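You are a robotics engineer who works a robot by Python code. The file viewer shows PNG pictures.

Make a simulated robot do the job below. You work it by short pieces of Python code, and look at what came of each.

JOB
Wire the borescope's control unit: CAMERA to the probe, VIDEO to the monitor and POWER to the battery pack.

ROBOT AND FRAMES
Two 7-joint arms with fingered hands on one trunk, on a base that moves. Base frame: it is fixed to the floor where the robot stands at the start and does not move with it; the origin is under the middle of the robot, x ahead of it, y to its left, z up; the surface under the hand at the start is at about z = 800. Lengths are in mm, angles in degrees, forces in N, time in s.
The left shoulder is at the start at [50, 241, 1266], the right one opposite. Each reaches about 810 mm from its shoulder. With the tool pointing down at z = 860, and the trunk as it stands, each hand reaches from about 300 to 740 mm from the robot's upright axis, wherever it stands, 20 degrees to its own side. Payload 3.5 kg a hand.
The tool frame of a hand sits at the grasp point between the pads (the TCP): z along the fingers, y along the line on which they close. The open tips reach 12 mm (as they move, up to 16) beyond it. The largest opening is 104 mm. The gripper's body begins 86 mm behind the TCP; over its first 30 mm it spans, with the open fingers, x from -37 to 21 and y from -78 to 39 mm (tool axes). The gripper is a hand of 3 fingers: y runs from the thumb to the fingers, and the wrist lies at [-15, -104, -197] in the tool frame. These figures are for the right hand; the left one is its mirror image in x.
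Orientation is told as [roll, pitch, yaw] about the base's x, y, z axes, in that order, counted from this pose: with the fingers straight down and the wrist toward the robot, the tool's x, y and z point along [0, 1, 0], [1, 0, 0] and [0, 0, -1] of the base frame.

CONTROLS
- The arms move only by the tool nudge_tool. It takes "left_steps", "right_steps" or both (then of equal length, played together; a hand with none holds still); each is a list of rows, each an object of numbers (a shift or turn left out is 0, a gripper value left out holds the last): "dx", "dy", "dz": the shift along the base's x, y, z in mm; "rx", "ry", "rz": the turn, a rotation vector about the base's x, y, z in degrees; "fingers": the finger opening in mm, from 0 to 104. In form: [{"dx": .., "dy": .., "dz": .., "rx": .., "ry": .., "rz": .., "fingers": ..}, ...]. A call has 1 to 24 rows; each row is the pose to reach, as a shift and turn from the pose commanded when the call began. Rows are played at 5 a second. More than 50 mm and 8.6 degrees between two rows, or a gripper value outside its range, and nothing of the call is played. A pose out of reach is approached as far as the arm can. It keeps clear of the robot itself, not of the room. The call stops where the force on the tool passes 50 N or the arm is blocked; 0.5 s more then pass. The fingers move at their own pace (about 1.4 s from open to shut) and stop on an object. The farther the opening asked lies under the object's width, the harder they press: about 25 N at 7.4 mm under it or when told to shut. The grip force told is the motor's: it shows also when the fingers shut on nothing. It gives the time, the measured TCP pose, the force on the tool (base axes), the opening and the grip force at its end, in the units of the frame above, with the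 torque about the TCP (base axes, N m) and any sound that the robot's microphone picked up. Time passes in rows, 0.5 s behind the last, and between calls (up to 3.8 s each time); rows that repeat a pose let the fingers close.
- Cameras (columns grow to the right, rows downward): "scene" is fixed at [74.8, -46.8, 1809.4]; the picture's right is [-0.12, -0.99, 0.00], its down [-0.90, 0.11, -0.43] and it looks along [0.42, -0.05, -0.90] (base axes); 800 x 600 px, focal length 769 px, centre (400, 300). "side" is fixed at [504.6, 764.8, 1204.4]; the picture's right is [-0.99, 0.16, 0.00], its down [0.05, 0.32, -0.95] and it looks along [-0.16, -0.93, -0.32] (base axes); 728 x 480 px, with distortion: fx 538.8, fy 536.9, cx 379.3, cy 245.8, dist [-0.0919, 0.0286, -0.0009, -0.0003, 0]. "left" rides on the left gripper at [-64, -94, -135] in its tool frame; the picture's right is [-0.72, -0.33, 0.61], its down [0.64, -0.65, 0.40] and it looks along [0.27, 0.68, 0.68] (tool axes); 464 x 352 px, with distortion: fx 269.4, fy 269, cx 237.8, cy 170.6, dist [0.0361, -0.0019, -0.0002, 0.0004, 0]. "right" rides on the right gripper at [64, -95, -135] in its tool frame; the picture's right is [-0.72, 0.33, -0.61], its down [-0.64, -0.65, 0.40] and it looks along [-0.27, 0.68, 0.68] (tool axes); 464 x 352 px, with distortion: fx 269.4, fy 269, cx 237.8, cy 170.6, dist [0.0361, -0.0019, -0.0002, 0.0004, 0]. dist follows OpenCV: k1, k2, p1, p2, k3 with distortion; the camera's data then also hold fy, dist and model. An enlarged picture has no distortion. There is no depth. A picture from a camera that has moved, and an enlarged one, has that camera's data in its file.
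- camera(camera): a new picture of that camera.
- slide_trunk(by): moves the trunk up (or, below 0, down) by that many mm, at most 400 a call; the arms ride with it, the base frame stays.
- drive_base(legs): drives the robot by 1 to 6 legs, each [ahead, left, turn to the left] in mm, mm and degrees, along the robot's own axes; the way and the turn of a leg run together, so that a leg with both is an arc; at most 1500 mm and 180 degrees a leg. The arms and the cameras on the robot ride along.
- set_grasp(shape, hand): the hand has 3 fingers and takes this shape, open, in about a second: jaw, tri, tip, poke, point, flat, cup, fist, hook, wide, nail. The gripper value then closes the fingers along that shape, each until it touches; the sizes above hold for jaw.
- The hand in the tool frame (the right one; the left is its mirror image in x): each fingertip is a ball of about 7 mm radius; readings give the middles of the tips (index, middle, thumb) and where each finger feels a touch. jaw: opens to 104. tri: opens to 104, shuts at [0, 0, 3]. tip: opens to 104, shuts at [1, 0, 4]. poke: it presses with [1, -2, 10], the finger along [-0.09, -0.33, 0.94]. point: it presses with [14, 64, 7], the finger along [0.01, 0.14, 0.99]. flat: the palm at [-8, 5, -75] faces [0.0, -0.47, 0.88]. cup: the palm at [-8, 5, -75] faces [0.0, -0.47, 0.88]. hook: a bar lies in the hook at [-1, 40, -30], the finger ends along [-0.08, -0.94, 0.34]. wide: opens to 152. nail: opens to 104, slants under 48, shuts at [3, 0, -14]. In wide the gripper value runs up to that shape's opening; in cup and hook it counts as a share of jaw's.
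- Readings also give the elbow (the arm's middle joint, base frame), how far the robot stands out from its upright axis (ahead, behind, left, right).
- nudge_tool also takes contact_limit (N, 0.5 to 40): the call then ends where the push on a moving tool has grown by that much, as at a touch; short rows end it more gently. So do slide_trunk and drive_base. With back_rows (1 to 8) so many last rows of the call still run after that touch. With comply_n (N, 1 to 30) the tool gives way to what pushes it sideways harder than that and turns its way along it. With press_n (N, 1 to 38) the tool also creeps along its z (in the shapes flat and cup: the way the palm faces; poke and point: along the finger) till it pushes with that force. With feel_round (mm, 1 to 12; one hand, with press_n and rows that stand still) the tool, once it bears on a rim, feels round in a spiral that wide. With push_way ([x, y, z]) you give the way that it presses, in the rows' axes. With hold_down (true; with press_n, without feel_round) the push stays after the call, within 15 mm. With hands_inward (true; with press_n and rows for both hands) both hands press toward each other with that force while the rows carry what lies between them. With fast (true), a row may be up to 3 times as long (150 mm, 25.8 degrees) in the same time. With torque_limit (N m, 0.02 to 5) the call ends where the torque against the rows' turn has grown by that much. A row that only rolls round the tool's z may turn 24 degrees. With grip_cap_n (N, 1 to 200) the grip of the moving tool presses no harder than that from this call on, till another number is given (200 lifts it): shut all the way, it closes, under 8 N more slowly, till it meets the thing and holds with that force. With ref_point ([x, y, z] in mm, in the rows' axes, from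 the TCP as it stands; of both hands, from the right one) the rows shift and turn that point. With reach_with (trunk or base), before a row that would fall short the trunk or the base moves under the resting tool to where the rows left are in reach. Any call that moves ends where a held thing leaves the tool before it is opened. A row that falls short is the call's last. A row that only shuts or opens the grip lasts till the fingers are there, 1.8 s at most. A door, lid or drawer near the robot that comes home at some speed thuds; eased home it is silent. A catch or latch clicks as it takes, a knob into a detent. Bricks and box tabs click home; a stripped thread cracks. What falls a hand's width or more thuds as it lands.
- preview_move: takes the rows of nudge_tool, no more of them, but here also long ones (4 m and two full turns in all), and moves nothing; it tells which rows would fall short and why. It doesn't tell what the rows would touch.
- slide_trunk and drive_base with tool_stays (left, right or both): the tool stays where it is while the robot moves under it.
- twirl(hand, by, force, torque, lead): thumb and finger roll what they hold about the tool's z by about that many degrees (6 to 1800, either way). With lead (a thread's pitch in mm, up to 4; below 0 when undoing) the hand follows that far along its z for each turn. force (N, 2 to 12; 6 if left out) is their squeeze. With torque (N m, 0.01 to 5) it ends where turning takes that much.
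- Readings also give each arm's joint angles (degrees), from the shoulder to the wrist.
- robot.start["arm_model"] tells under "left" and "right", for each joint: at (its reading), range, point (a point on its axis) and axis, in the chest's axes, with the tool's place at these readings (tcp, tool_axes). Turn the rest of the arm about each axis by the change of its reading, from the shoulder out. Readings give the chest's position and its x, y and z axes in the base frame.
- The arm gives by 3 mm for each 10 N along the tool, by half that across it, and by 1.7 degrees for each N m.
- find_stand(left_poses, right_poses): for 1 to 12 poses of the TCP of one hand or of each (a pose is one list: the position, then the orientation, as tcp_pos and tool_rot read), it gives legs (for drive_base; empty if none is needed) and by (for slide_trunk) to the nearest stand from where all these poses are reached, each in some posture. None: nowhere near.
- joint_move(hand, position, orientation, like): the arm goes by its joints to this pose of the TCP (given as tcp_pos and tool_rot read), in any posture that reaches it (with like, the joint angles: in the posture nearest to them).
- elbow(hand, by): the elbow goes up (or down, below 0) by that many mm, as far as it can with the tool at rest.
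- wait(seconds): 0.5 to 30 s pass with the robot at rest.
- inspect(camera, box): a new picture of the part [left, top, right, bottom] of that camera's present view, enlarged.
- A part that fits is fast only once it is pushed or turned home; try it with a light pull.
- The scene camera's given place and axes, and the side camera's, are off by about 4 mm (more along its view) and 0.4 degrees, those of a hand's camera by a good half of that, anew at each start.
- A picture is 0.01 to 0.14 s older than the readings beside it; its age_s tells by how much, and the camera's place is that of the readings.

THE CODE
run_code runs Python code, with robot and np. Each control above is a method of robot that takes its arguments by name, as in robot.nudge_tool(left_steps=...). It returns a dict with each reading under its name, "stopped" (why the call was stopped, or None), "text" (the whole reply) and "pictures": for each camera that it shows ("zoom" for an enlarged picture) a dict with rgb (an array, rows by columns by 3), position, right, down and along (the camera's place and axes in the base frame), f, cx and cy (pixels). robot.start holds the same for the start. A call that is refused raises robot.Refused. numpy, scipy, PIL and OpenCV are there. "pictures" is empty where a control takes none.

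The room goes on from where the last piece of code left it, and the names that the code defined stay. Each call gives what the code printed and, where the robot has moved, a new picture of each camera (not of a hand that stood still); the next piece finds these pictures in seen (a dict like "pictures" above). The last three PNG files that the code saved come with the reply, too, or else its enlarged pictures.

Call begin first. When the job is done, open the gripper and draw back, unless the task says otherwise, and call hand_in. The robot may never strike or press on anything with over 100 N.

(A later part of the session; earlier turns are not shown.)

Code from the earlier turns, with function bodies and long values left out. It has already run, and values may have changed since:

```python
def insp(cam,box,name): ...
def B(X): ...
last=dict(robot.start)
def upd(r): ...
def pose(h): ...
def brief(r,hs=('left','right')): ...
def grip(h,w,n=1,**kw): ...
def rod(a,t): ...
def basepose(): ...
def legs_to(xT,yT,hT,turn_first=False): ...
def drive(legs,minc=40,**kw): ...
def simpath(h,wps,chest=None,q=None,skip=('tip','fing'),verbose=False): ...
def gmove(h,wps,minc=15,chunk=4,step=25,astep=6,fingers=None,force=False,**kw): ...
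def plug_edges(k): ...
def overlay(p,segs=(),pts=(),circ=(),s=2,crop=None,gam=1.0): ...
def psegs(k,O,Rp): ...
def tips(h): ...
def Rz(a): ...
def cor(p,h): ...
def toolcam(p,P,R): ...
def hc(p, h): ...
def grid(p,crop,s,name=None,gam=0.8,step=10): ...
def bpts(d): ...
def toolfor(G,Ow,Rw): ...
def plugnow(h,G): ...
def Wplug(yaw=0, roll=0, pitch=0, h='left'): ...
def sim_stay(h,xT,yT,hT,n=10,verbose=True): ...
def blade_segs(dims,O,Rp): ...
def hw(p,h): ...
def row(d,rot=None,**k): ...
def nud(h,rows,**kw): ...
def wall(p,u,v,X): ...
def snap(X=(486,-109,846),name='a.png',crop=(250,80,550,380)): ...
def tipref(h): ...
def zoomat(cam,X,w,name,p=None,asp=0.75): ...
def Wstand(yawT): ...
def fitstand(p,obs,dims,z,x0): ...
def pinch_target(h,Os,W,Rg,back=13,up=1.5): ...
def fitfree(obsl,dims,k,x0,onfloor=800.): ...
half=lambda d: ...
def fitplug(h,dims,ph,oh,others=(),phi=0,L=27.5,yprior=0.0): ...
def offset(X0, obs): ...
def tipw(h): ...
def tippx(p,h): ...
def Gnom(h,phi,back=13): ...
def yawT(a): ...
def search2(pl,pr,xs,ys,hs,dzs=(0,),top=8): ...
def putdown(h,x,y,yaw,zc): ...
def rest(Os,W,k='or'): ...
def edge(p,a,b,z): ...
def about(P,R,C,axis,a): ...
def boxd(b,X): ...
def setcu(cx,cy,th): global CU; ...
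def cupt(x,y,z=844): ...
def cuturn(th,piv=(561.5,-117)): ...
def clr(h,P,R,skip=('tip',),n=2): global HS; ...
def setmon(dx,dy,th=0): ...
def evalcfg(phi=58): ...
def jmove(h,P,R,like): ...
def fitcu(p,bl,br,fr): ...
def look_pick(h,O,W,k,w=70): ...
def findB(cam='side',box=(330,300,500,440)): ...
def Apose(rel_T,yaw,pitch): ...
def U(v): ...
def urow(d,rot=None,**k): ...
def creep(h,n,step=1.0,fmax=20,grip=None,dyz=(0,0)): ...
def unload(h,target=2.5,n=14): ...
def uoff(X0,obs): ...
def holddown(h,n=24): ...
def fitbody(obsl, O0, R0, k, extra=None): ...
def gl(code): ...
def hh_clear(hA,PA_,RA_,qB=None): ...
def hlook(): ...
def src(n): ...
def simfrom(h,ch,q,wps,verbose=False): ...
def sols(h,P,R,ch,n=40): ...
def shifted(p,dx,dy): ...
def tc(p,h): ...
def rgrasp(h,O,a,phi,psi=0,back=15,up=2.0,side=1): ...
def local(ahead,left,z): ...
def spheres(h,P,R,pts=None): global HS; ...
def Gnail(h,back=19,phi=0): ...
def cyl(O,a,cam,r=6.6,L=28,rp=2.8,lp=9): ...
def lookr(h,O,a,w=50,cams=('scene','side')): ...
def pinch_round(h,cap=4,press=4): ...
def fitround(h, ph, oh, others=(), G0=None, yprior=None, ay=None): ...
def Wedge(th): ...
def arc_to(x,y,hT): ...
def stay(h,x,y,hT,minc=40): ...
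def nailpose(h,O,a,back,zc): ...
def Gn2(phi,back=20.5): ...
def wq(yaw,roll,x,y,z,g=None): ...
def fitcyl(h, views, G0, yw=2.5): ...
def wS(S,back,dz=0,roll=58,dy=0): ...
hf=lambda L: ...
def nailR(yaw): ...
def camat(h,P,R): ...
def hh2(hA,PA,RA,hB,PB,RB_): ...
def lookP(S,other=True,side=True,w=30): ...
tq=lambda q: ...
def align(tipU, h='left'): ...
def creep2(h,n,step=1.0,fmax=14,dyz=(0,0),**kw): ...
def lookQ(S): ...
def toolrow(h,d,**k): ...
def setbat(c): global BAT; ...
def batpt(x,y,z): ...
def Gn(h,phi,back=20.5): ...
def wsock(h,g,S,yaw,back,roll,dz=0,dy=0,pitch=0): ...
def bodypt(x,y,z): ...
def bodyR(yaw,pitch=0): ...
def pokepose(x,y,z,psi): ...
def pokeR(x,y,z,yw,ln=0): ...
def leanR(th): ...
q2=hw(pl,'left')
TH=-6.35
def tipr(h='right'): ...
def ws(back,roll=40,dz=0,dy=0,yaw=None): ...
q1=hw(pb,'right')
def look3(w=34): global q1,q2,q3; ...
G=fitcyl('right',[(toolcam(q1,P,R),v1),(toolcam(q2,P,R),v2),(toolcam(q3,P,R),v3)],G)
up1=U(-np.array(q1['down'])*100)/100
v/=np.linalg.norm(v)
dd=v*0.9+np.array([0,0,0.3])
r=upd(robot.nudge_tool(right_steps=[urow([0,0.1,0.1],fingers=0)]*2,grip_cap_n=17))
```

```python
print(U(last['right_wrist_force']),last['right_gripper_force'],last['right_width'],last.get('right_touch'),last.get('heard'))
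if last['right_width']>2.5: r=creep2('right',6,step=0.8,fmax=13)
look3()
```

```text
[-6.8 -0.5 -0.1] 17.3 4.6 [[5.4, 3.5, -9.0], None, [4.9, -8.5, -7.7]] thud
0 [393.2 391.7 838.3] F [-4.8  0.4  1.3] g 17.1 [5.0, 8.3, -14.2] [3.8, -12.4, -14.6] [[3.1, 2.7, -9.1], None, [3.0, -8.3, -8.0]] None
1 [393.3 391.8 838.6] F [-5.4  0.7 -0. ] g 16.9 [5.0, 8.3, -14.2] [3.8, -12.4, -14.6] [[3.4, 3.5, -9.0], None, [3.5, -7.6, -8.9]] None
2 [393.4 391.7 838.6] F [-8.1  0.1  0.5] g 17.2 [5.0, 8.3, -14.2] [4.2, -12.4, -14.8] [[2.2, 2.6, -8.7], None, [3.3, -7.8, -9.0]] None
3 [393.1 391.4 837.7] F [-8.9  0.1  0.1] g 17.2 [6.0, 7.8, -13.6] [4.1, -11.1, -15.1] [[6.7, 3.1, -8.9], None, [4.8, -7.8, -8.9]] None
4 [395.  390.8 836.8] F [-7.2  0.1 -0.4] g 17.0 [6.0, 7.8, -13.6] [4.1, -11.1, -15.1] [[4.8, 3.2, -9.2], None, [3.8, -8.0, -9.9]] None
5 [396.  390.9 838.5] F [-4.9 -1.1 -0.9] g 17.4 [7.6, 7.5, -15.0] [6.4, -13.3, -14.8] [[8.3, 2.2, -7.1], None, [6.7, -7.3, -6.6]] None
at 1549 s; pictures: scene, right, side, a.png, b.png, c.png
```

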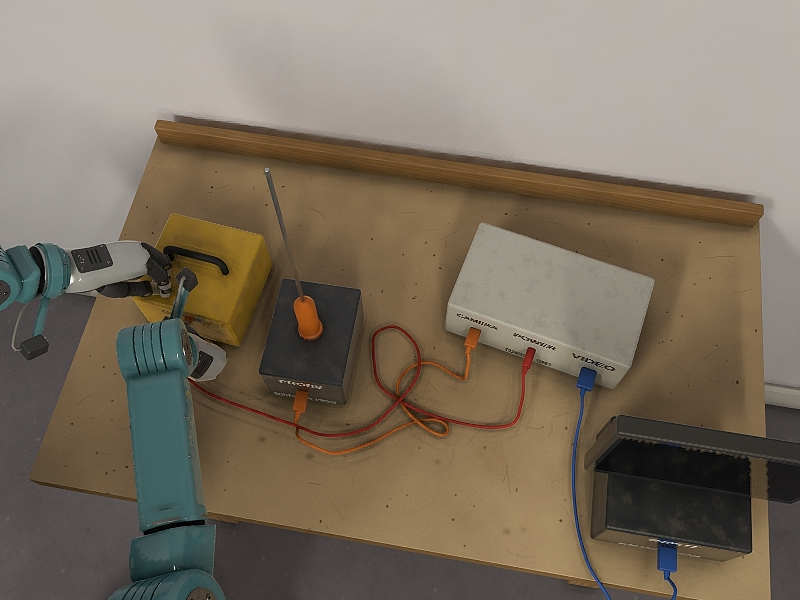

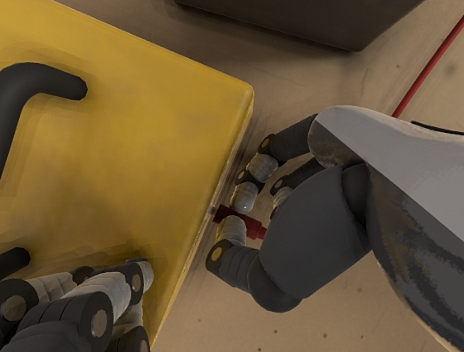

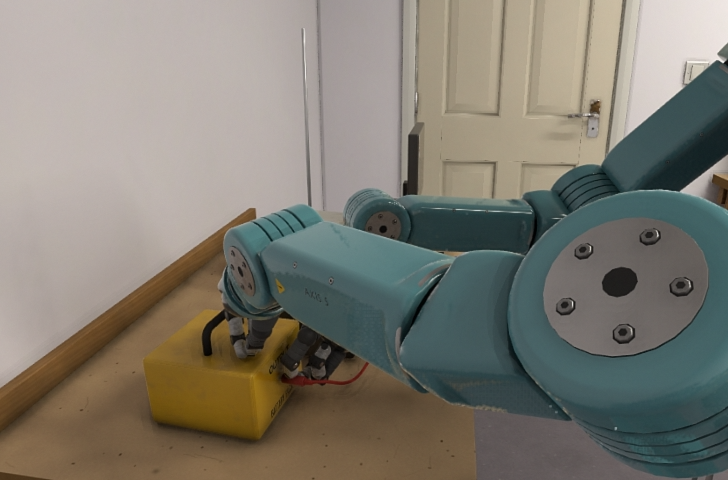

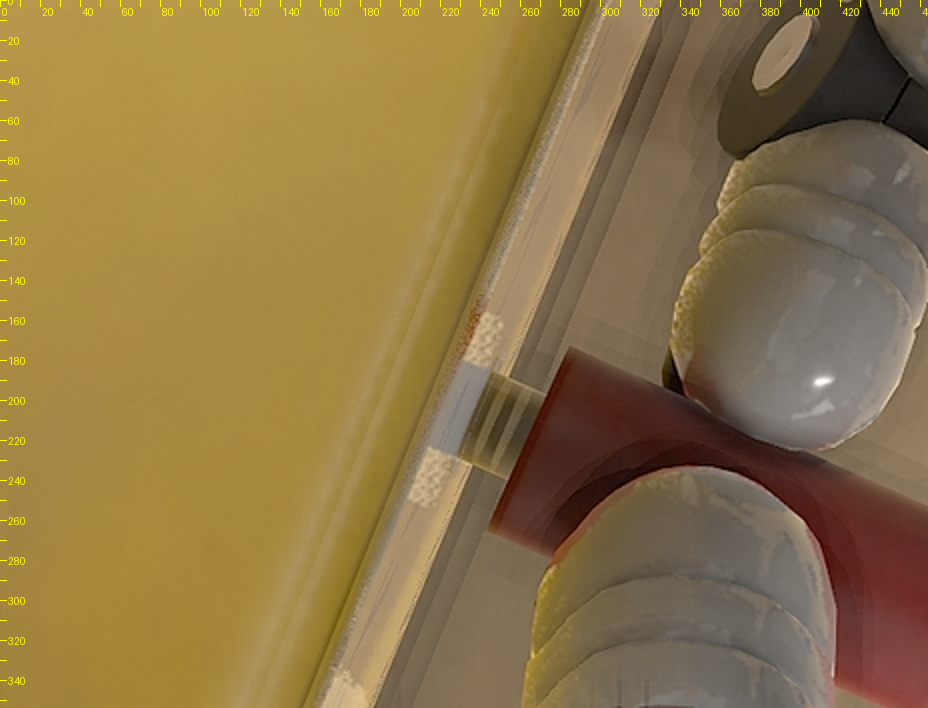

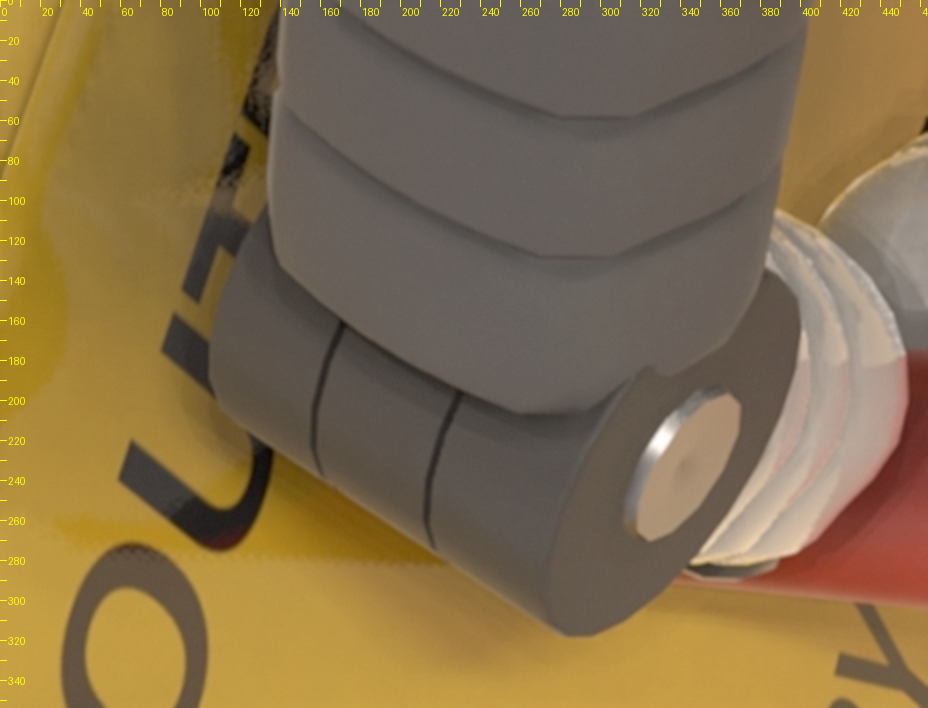

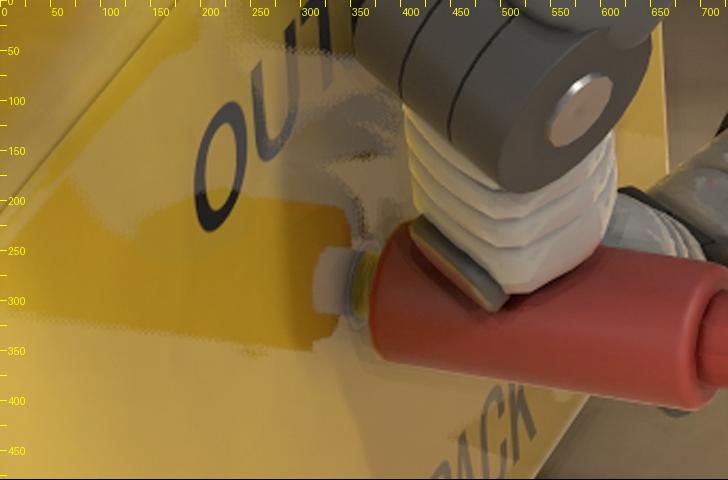

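```python
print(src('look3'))
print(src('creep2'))
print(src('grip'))
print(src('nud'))
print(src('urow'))
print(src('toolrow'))
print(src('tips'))
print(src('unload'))
look3()
print(brief(last) if callable(brief) else '')
```

```text
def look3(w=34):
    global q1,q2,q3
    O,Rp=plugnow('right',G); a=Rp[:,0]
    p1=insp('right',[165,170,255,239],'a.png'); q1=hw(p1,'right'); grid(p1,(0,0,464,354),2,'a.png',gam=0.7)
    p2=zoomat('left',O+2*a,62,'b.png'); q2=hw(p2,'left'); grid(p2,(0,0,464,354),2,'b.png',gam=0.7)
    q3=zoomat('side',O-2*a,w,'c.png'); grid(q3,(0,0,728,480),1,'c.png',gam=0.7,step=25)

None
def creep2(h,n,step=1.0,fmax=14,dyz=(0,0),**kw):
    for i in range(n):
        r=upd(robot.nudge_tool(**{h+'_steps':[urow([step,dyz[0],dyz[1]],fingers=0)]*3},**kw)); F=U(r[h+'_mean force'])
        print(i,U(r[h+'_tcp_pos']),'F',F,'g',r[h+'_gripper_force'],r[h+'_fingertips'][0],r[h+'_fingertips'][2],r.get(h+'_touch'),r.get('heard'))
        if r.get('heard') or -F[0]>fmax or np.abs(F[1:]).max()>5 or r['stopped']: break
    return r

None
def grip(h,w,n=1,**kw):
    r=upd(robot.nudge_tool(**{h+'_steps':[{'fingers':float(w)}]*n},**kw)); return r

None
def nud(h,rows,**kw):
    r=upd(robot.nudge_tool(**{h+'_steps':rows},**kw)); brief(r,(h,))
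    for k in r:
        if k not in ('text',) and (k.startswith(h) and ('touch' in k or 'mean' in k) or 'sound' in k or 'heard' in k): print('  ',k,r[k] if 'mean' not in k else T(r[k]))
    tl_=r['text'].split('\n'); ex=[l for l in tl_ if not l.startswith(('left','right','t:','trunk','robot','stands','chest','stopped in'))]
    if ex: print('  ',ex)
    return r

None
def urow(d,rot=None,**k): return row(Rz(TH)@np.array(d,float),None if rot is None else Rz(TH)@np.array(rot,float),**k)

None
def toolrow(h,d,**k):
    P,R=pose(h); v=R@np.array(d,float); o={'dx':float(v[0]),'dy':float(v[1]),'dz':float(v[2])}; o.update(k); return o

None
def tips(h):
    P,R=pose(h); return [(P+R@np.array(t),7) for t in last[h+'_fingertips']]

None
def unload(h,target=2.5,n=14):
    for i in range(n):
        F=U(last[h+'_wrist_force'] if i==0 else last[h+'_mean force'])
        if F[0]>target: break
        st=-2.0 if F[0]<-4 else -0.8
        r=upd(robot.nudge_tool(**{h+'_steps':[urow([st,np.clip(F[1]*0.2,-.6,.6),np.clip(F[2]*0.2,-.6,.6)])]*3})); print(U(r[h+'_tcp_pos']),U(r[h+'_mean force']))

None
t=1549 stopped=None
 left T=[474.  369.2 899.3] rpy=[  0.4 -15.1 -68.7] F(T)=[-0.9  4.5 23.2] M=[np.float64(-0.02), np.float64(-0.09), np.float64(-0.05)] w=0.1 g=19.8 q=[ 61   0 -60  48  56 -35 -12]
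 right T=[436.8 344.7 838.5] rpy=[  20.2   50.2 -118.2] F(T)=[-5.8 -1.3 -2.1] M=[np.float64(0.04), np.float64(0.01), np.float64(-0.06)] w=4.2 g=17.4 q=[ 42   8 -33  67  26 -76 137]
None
at 1549 s; pictures: a.png, b.png, c.png
```

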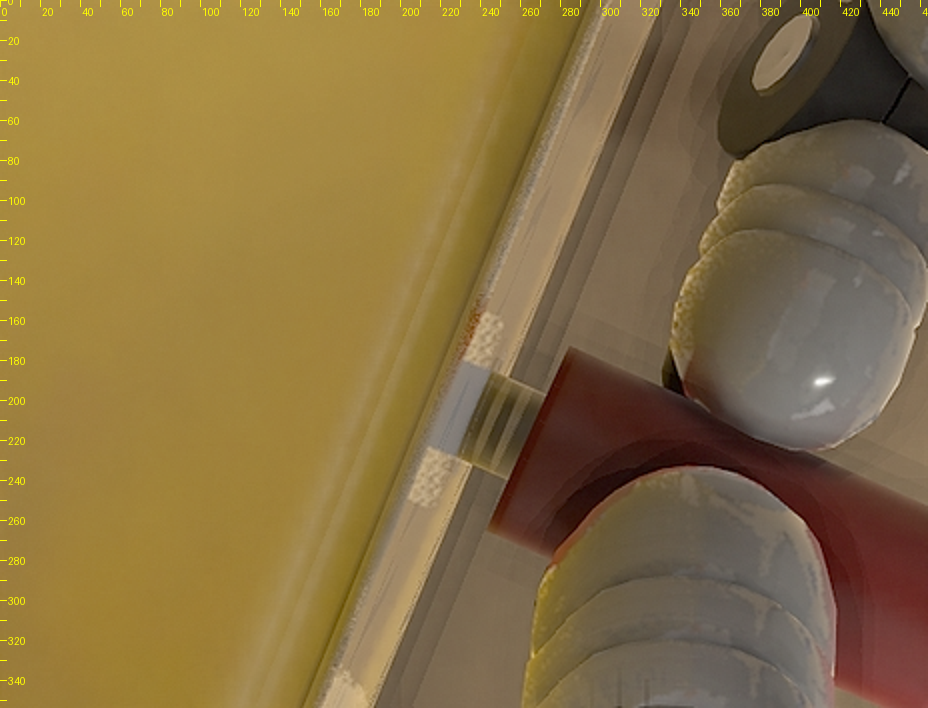

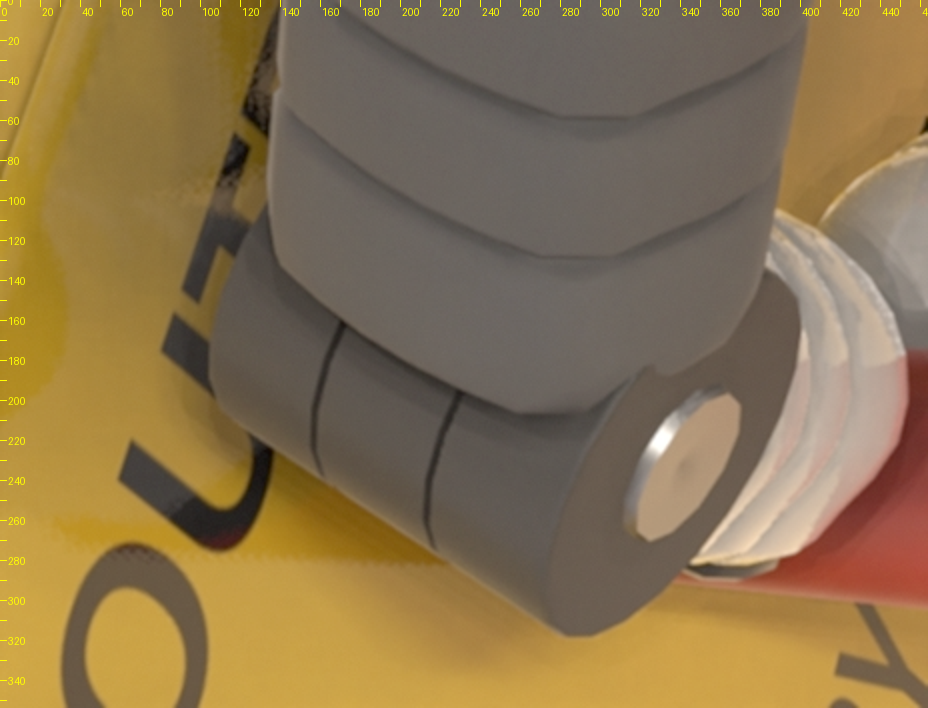

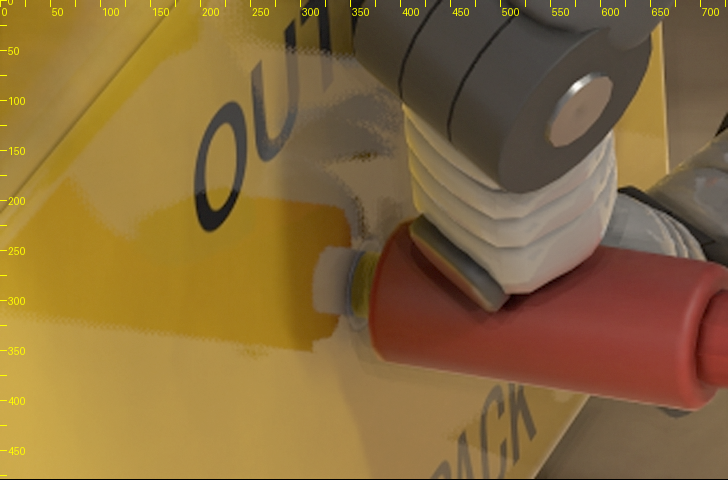

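```python
for i in range(4):
    F=U(last['right_wrist_force'] if i==0 else last['right_mean force'])
    if F[0]>-1.5: break
    r=upd(robot.nudge_tool(right_steps=[urow([-0.9,np.clip(F[1]*0.15,-.4,.4),np.clip(F[2]*0.15,-.4,.4)])]*3)); print(U(r['right_tcp_pos']),U(r['right_mean force']),r['right_fingertips'],r.get('right_touch'))
look3()
```

```text
[398.3 391.6 839.4] [ 0.  -0.9  0.7] [[3.7, 7.8, -13.2], [-7.6, -2.3, -59.1], [6.4, -13.3, -14.8]] [[2.2, 5.2, -9.3], None, [2.6, -7.6, -7.0]]
at 1550 s; pictures: scene, side, a.png, b.png, c.png
```

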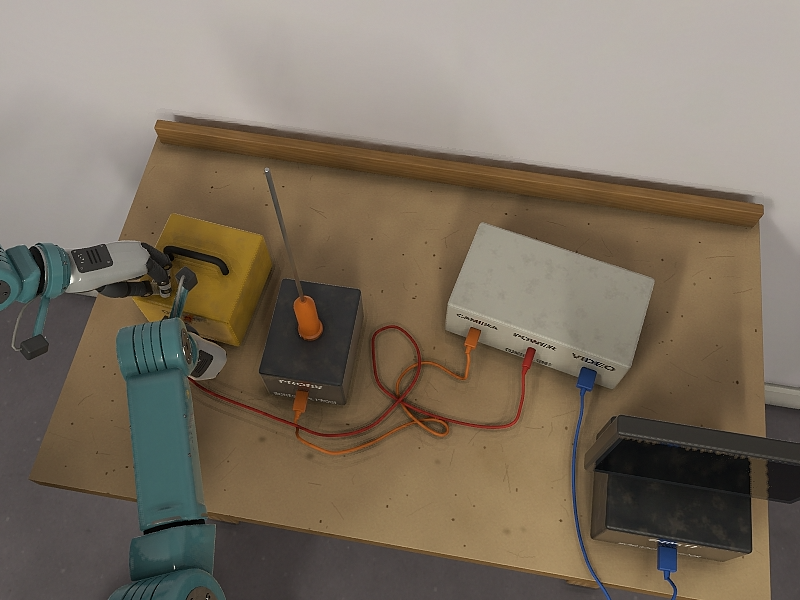

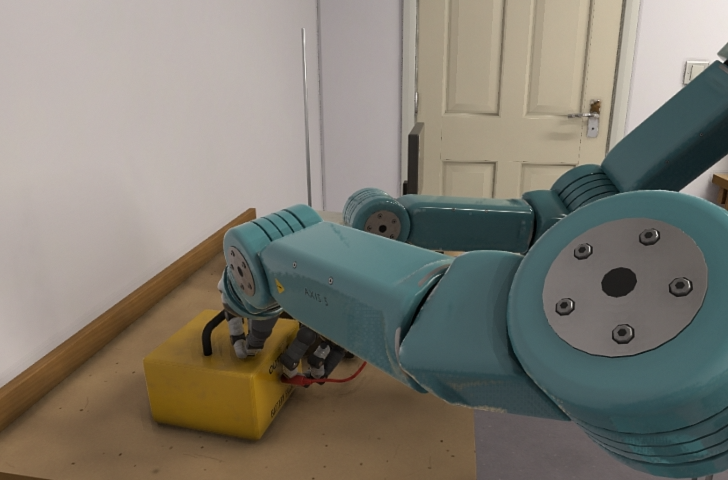

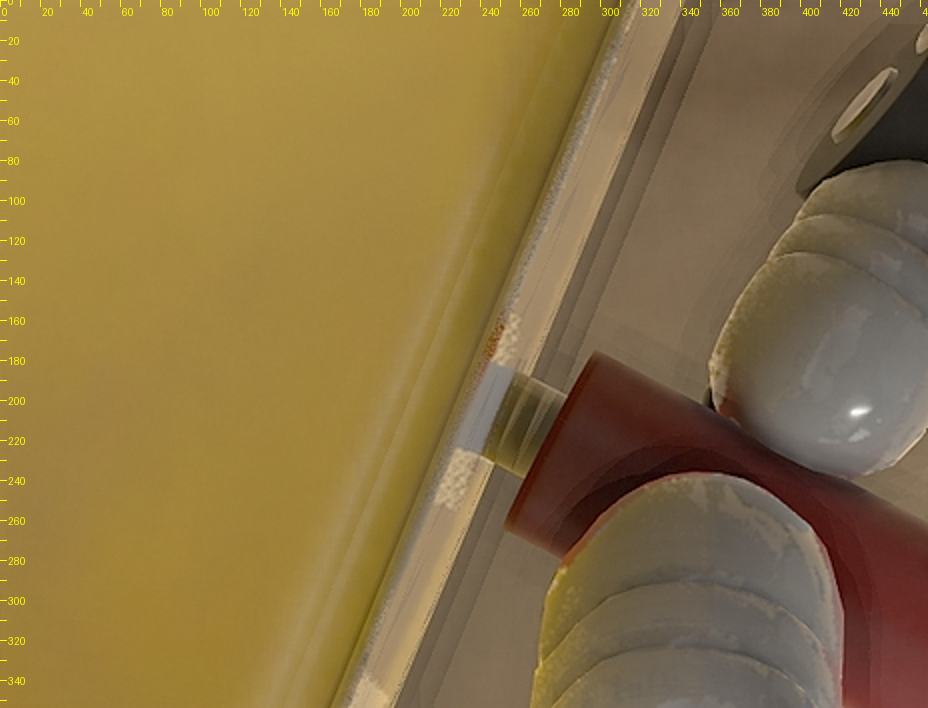

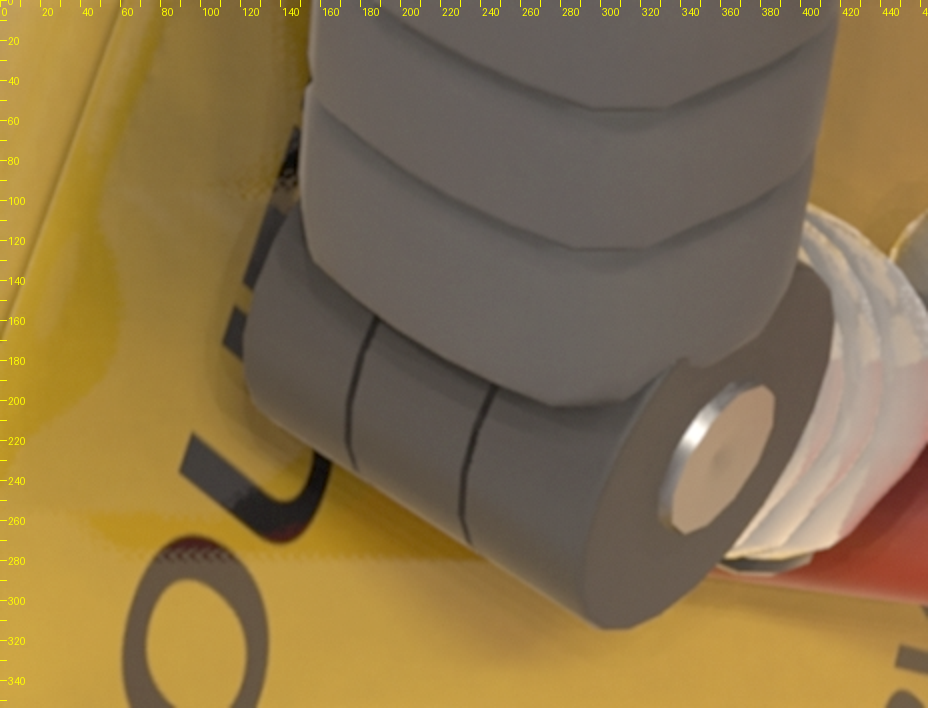

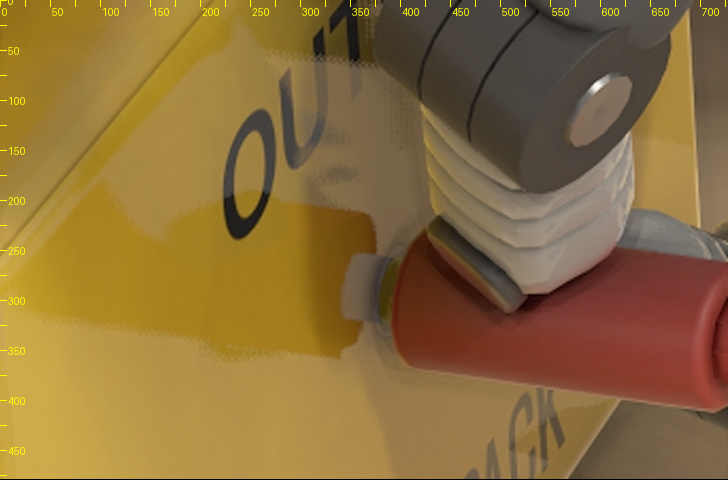

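```python
r=grip('right',16,2,grip_cap_n=6)
print(r['right_opening'] if 'right_opening' in r else [k for k in r], U(r['right_tcp_pos']),r['right_fingertips'],r.get('right_touch'),r.get('heard'))
look3()
```

```text
['stopped', 'text', 't', 'left_tcp_pos', 'left_tool_rot', 'left_wrist_force', 'left_mean force', 'left_still pressing with', 'left_moment', 'left_width', 'left_gripper_force', 'left_shape', 'left_fingertips', 'left_touch', 'left_joint angles', 'left_elbow', 'right_tcp_pos', 'right_tool_rot', 'right_wrist_force', 'right_mean force', 'right_moment', 'right_width', 'right_gripper_force', 'right_shape', 'right_fingertips', 'right_joint angles', 'right_elbow', "right joints allow a turn about the tool's z of", 'trunk travel left (down, up)', 'robot x, y, heading', 'stands out', 'chest position', 'chest axes', 'pictures'] [396.9 391.8 839. ] [[3.1, 15.3, -13.2], [-8.1, -3.8, -48.3], [3.4, -17.7, -13.8]] None None
at 1551 s; pictures: scene, right, side, a.png, b.png, c.png
```

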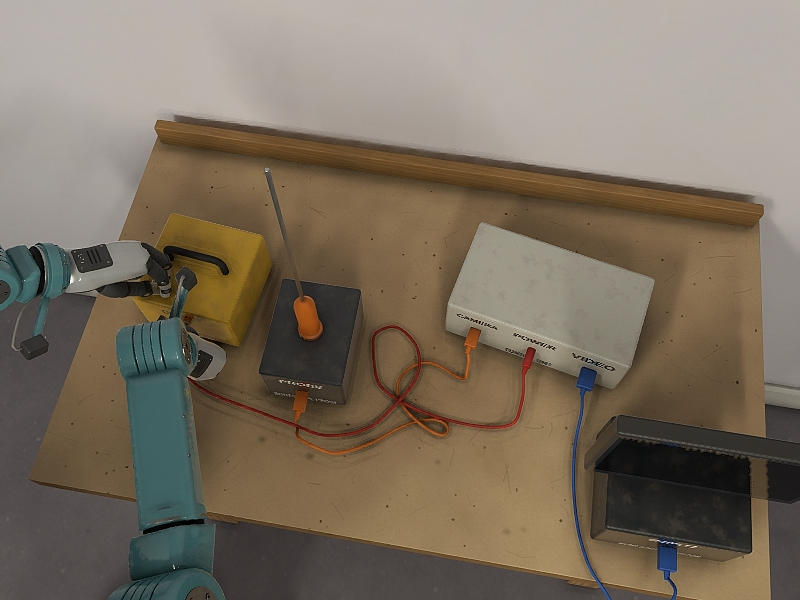

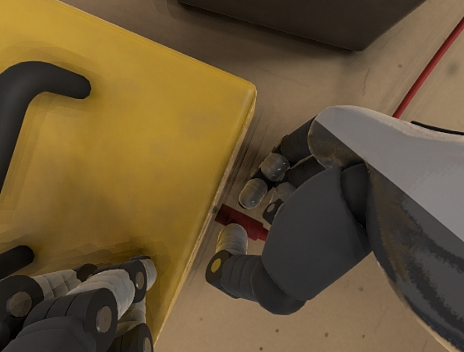

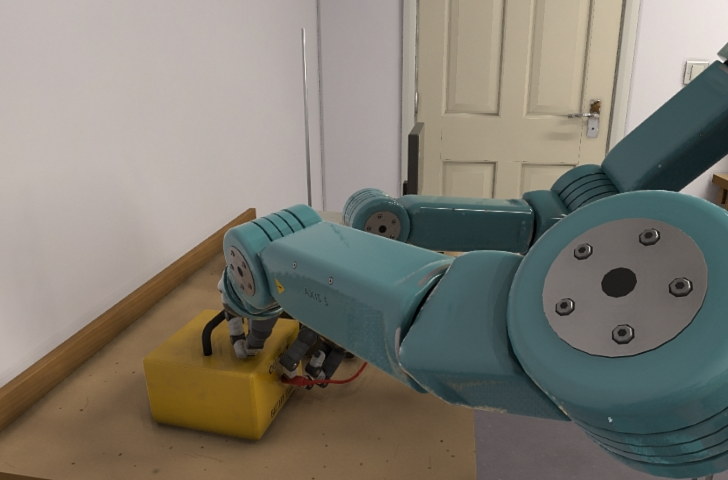

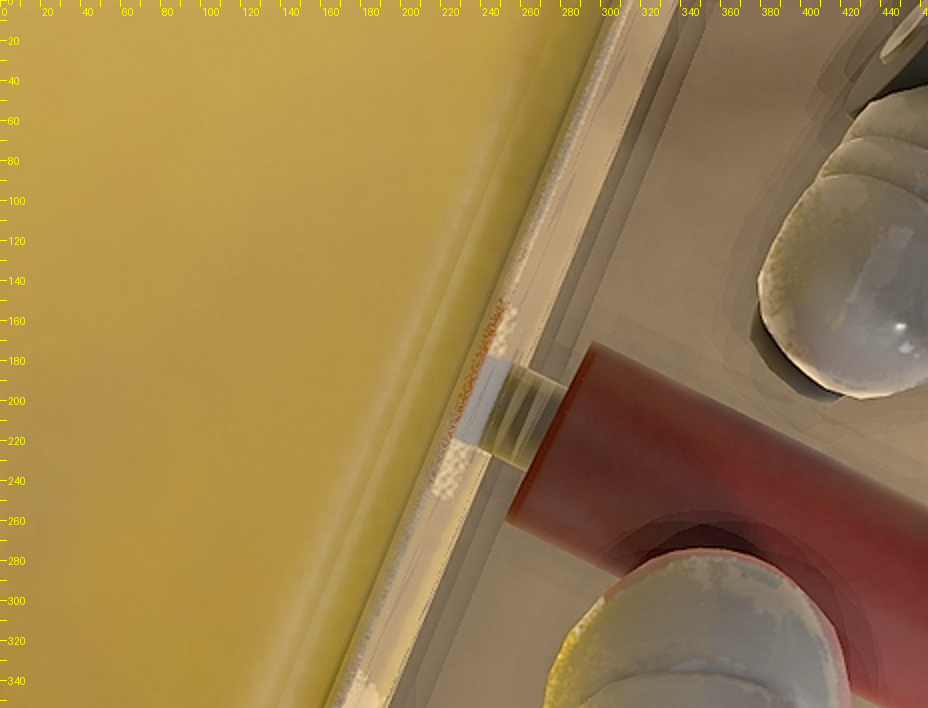

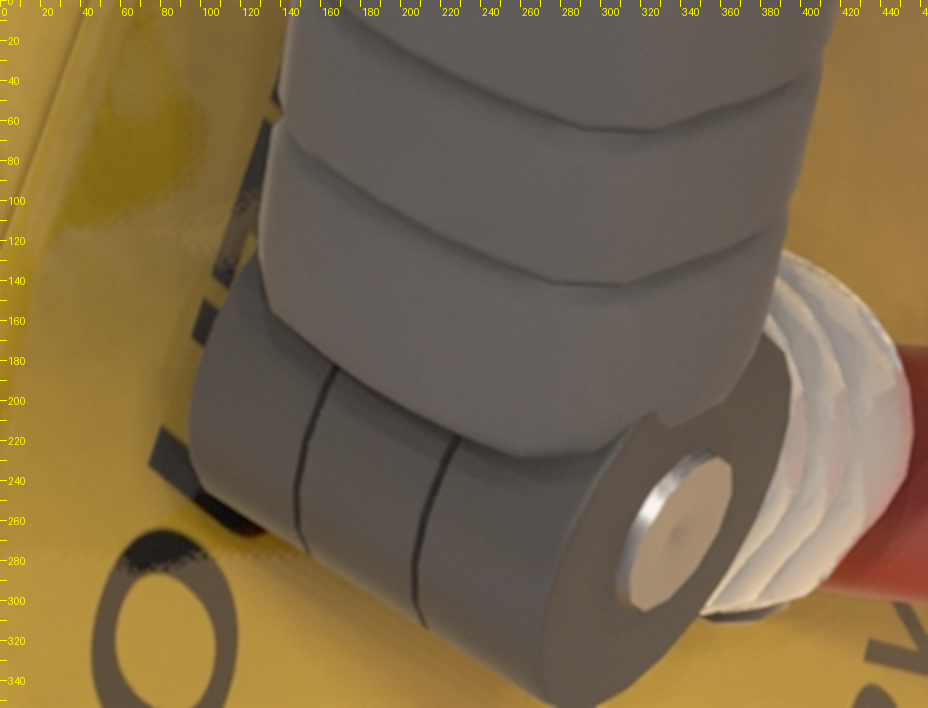

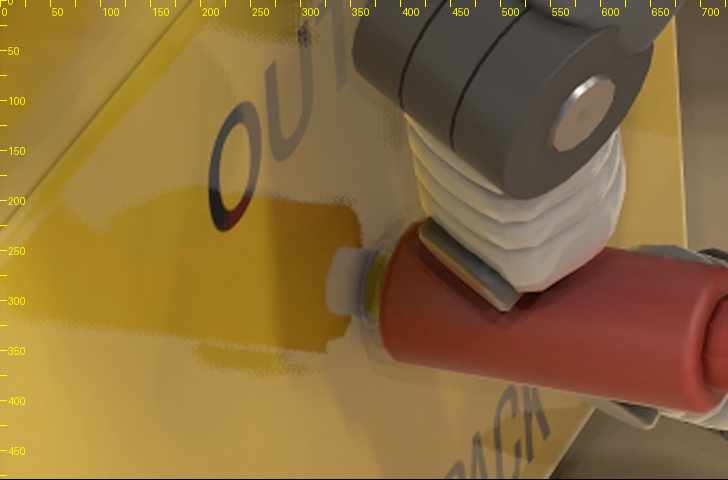

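```python
P,Rt=pose('right')
aB=B(Rz(TH)@np.array([1.,0,0]))-B(np.zeros(3))
print('axis in tool',Rt.T@aB/np.linalg.norm(aB))
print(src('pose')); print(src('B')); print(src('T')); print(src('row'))
print(last['right_width'],last['right_fingertips'])
Pz,Rp=plugnow('right',G); print(U(Pz),Rt.T@(Pz-P))
```

```text
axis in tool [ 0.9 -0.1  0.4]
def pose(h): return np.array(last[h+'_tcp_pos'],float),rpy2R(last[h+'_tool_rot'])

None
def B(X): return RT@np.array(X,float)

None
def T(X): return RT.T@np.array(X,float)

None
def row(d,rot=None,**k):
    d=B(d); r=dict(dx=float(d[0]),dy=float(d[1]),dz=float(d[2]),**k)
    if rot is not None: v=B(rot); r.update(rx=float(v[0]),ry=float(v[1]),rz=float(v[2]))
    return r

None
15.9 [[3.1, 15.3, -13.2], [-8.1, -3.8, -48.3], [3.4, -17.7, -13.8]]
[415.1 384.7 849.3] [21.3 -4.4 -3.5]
at 1551 s; pictures: none, as the robot has not moved
```

```python
aT=Rt.T@aB/np.linalg.norm(aB); nT=np.array([0,0,1.])-aT*aT[2]; nT/=np.linalg.norm(nT); print(np.round(aT,3).tolist(),np.round(nT,3).tolist())
d1=-8*aT; d2=d1+5.3*nT
r=nud('right',[toolrow('right',[0,0,0],fingers=21),toolrow('right',d1*0.5,fingers=21),toolrow('right',d1,fingers=21),toolrow('right',d1+2.6*nT,fingers=21),toolrow('right',d2,fingers=21),toolrow('right',d2,fingers=21)],contact_limit=2.5)
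print(r['right_fingertips'])
p1=insp('right',[175,160,305,259],'a.png'); q1=hw(p1,'right'); grid(p1,(0,0,464,354),2,'a.png',gam=0.7)
PC=B(np.array([451,334,843.])-Rz(TH)@np.array([18,0,0]))
p2=zoomat('left',PC,70,'b.png'); grid(p2,(0,0,464,354),2,'b.png',gam=0.7)
q3=zoomat('side',PC,50,'c.png'); grid(q3,(0,0,728,480),1,'c.png',gam=0.7,step=25)
```

```text
[0.91, -0.056, 0.411] [-0.41, 0.025, 0.912]
t=1553 stopped=None
 right T=[431.3 349.6 834.1] rpy=[  20.4   50.4 -118. ] F(T)=[-0.5 -0.5  0.1] M=[np.float64(0.0), np.float64(-0.02), np.float64(0.03)] w=19.8 g=0.1 q=[ 40   8 -33  69  25 -76 138]
[[1.5, 16.8, -12.8], [-8.1, -3.8, -48.3], [1.3, -17.6, -14.4]]
at 1553 s; pictures: scene, right, side, a.png, b.png, c.png
```

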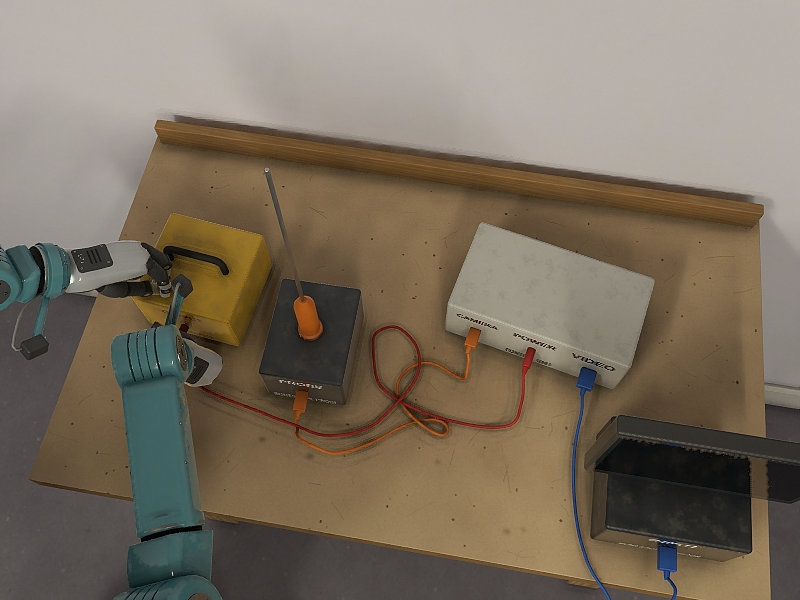

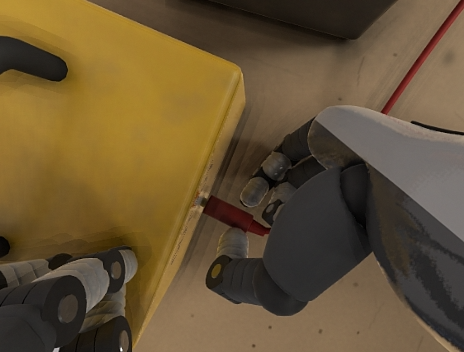

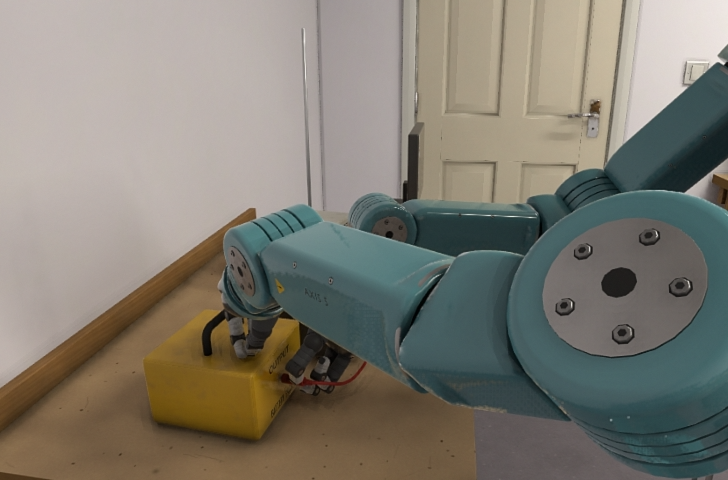

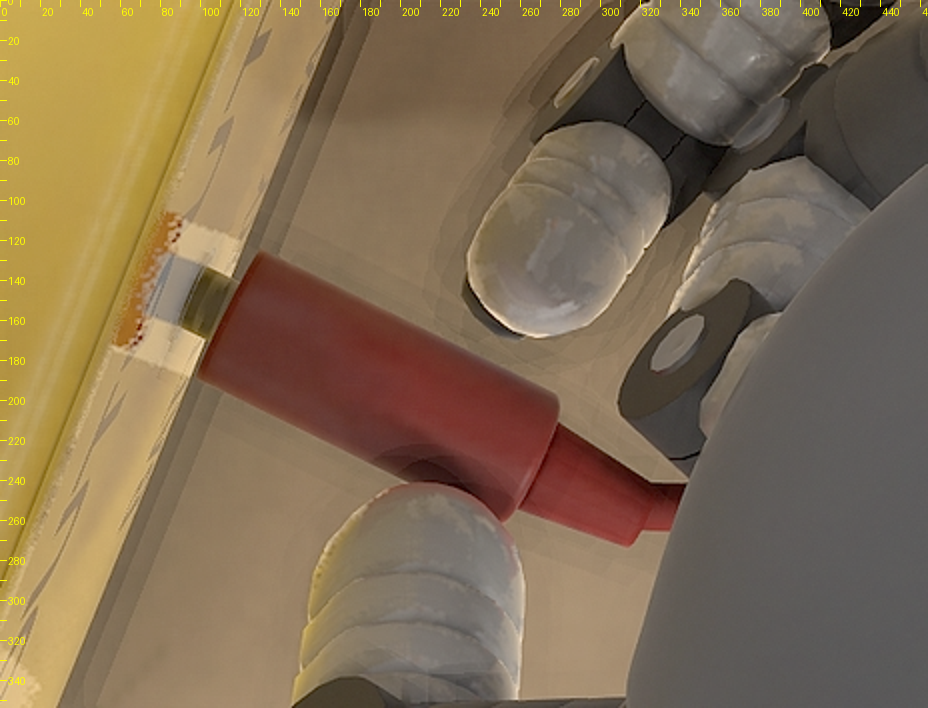

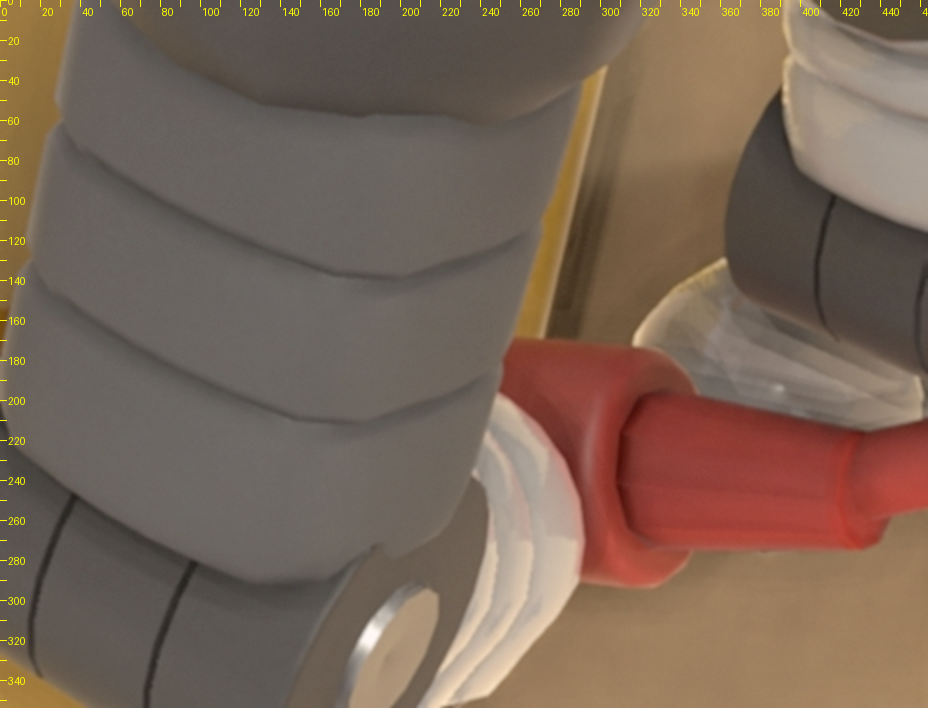

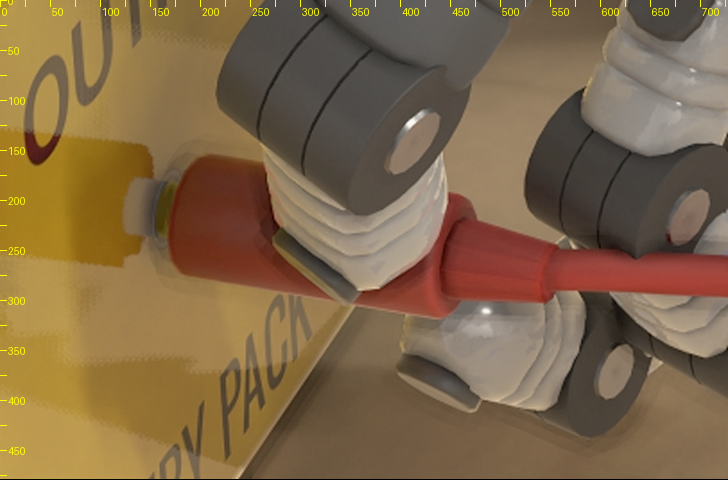

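```python
r=grip('right',0,3,grip_cap_n=5)
print(r['right_width'],r['right_gripper_force'],U(r['right_tcp_pos']),U(r['right_mean force']),r['right_fingertips'],r.get('right_touch'),r.get('heard'))
def look4():
    global q1,q2,q3
    p1=insp('right',[175,160,305,259],'a.png'); q1=hw(p1,'right'); grid(p1,(0,0,464,354),2,'a.png',gam=0.7)
    q3=zoomat('side',PC,50,'c.png'); grid(q3,(0,0,728,480),1,'c.png',gam=0.7,step=25)
look4()
```

```text
6.7 5.3 [389.8 395.5 834.6] [-0.1 -0.2  0.2] [[3.1, 8.9, -14.3], [-8.5, -3.7, -54.4], [3.4, -13.2, -14.8]] [[2.4, 3.9, -12.6], None, [2.1, -8.3, -13.5]] None
at 1555 s; pictures: scene, right, side, a.png, c.png
```

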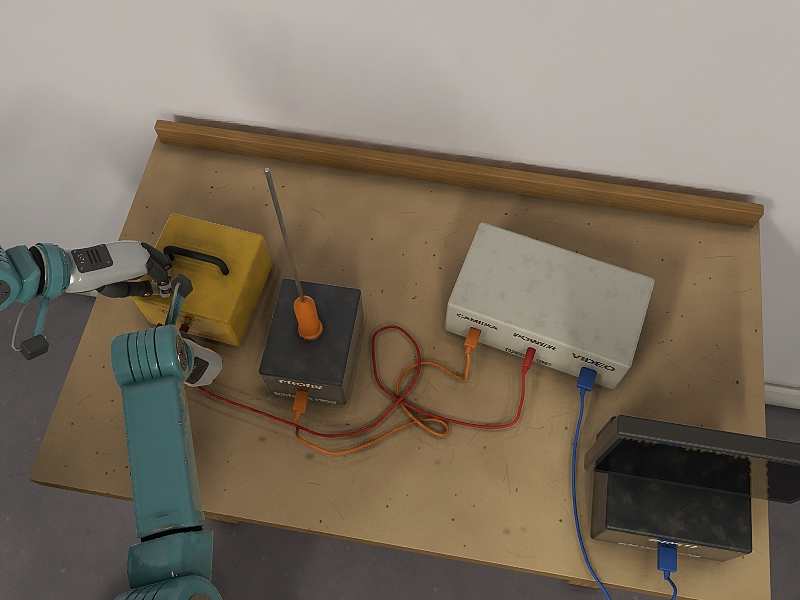

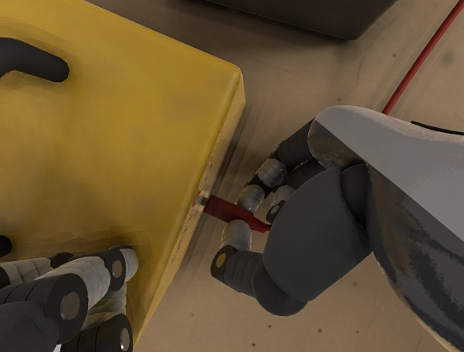

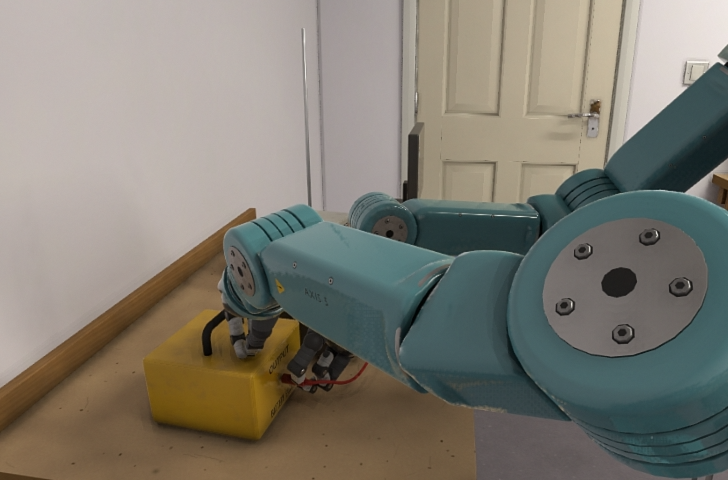

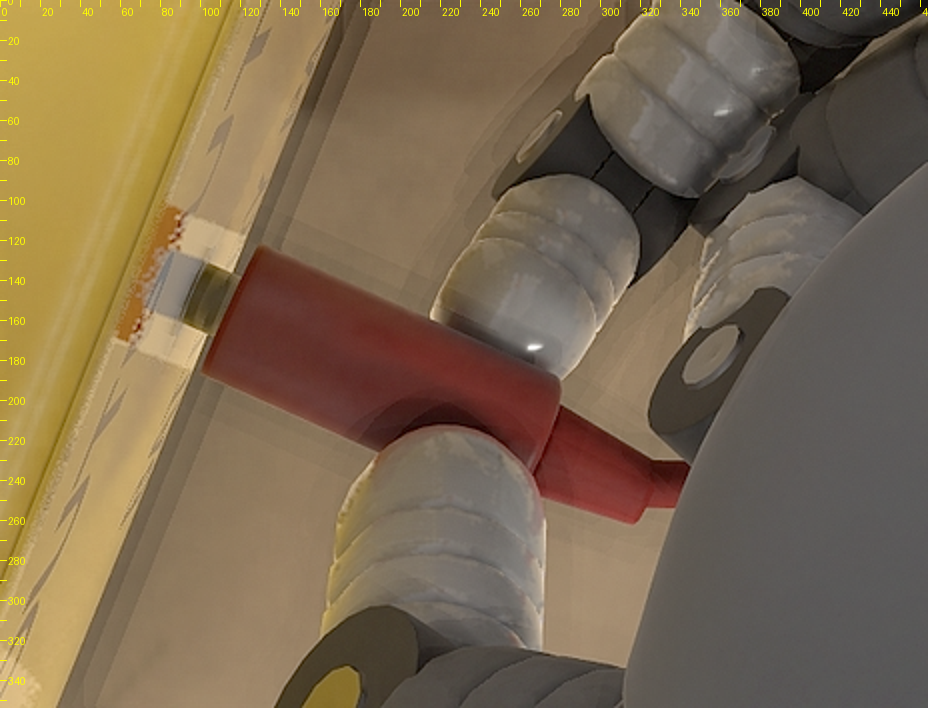

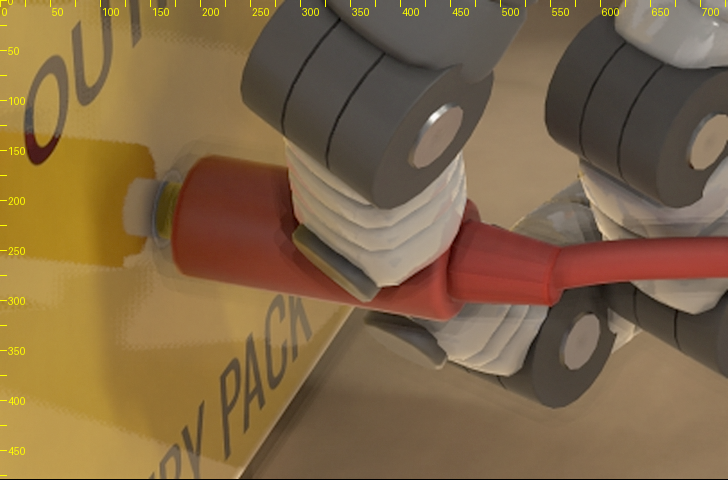

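```python
for c in (8,11,14,17):
    r=grip('right',0,3,grip_cap_n=c)
    print(c,r['right_width'],r['right_gripper_force'],U(r['right_mean force']),r['right_fingertips'],r.get('right_touch'),r.get('heard'))
    tch=r.get('right_touch')
    if not tch or tch[0] is None or tch[2] is None or max(tch[0][2],tch[2][2])>-10.5: break
r=creep2('right',5,1.0,fmax=8)
look4()
```

```text
8 6.3 8.3 [-0.  -0.5  0.7] [[3.1, 8.9, -14.3], [-8.0, -2.6, -57.8], [1.4, -12.5, -15.6]] [[3.0, 4.1, -12.2], None, [2.4, -7.2, -14.2]] None
11 5.5 11.0 [-0.8  0.1  0.5] [[4.8, 7.3, -13.6], [-8.0, -2.6, -57.8], [2.7, -12.9, -15.8]] [[4.5, 4.1, -12.4], None, [3.5, -8.5, -13.8]] None
14 4.8 14.1 [-1.7 -0.8  0.1] [[3.8, 7.7, -14.1], [-8.0, -2.6, -57.8], [3.0, -13.2, -14.8]] [[3.8, 3.7, -13.2], None, [2.4, -8.4, -13.4]] None
17 5.4 16.7 [-0.8 -0.4 -0.2] [[3.8, 7.7, -14.1], [-8.0, -2.6, -57.8], [2.3, -12.3, -15.6]] [[3.2, 4.1, -14.4], None, [3.2, -7.3, -13.8]] None
0 [390.1 395.5 834.5] F [-1.5 -0.5 -0. ] g 16.9 [3.8, 7.7, -14.1] [2.3, -12.3, -15.6] [[2.2, 3.5, -13.8], None, [3.4, -8.0, -14.0]] None
1 [390.1 395.4 834.6] F [-2.2 -0.1  0.3] g 16.9 [3.8, 7.7, -14.1] [2.3, -12.3, -15.6] [[2.7, 4.3, -14.5], None, [3.0, -7.9, -13.9]] None
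2 [391.4 394.9 835.2] F [-5.   0.2  0.4] g 17.2 [3.8, 7.7, -14.1] [2.0, -12.1, -16.2] [[2.5, 3.8, -14.5], None, [1.8, -8.1, -14.2]] None
3 [390.6 394.2 833. ] F [-7.4  0.1 -0. ] g 17.0 [3.8, 7.7, -14.1] [2.0, -12.1, -16.2] [[3.1, 3.6, -14.1], None, [2.7, -7.2, -13.5]] None
4 [391.5 395.1 833.8] F [-8.6  0.  -0.1] g 16.6 [3.8, 7.7, -14.1] [2.0, -12.1, -16.2] [[2.9, 3.6, -13.7], None, [1.9, -7.2, -15.2]] None
at 1561 s; pictures: scene, side, a.png, c.png
```

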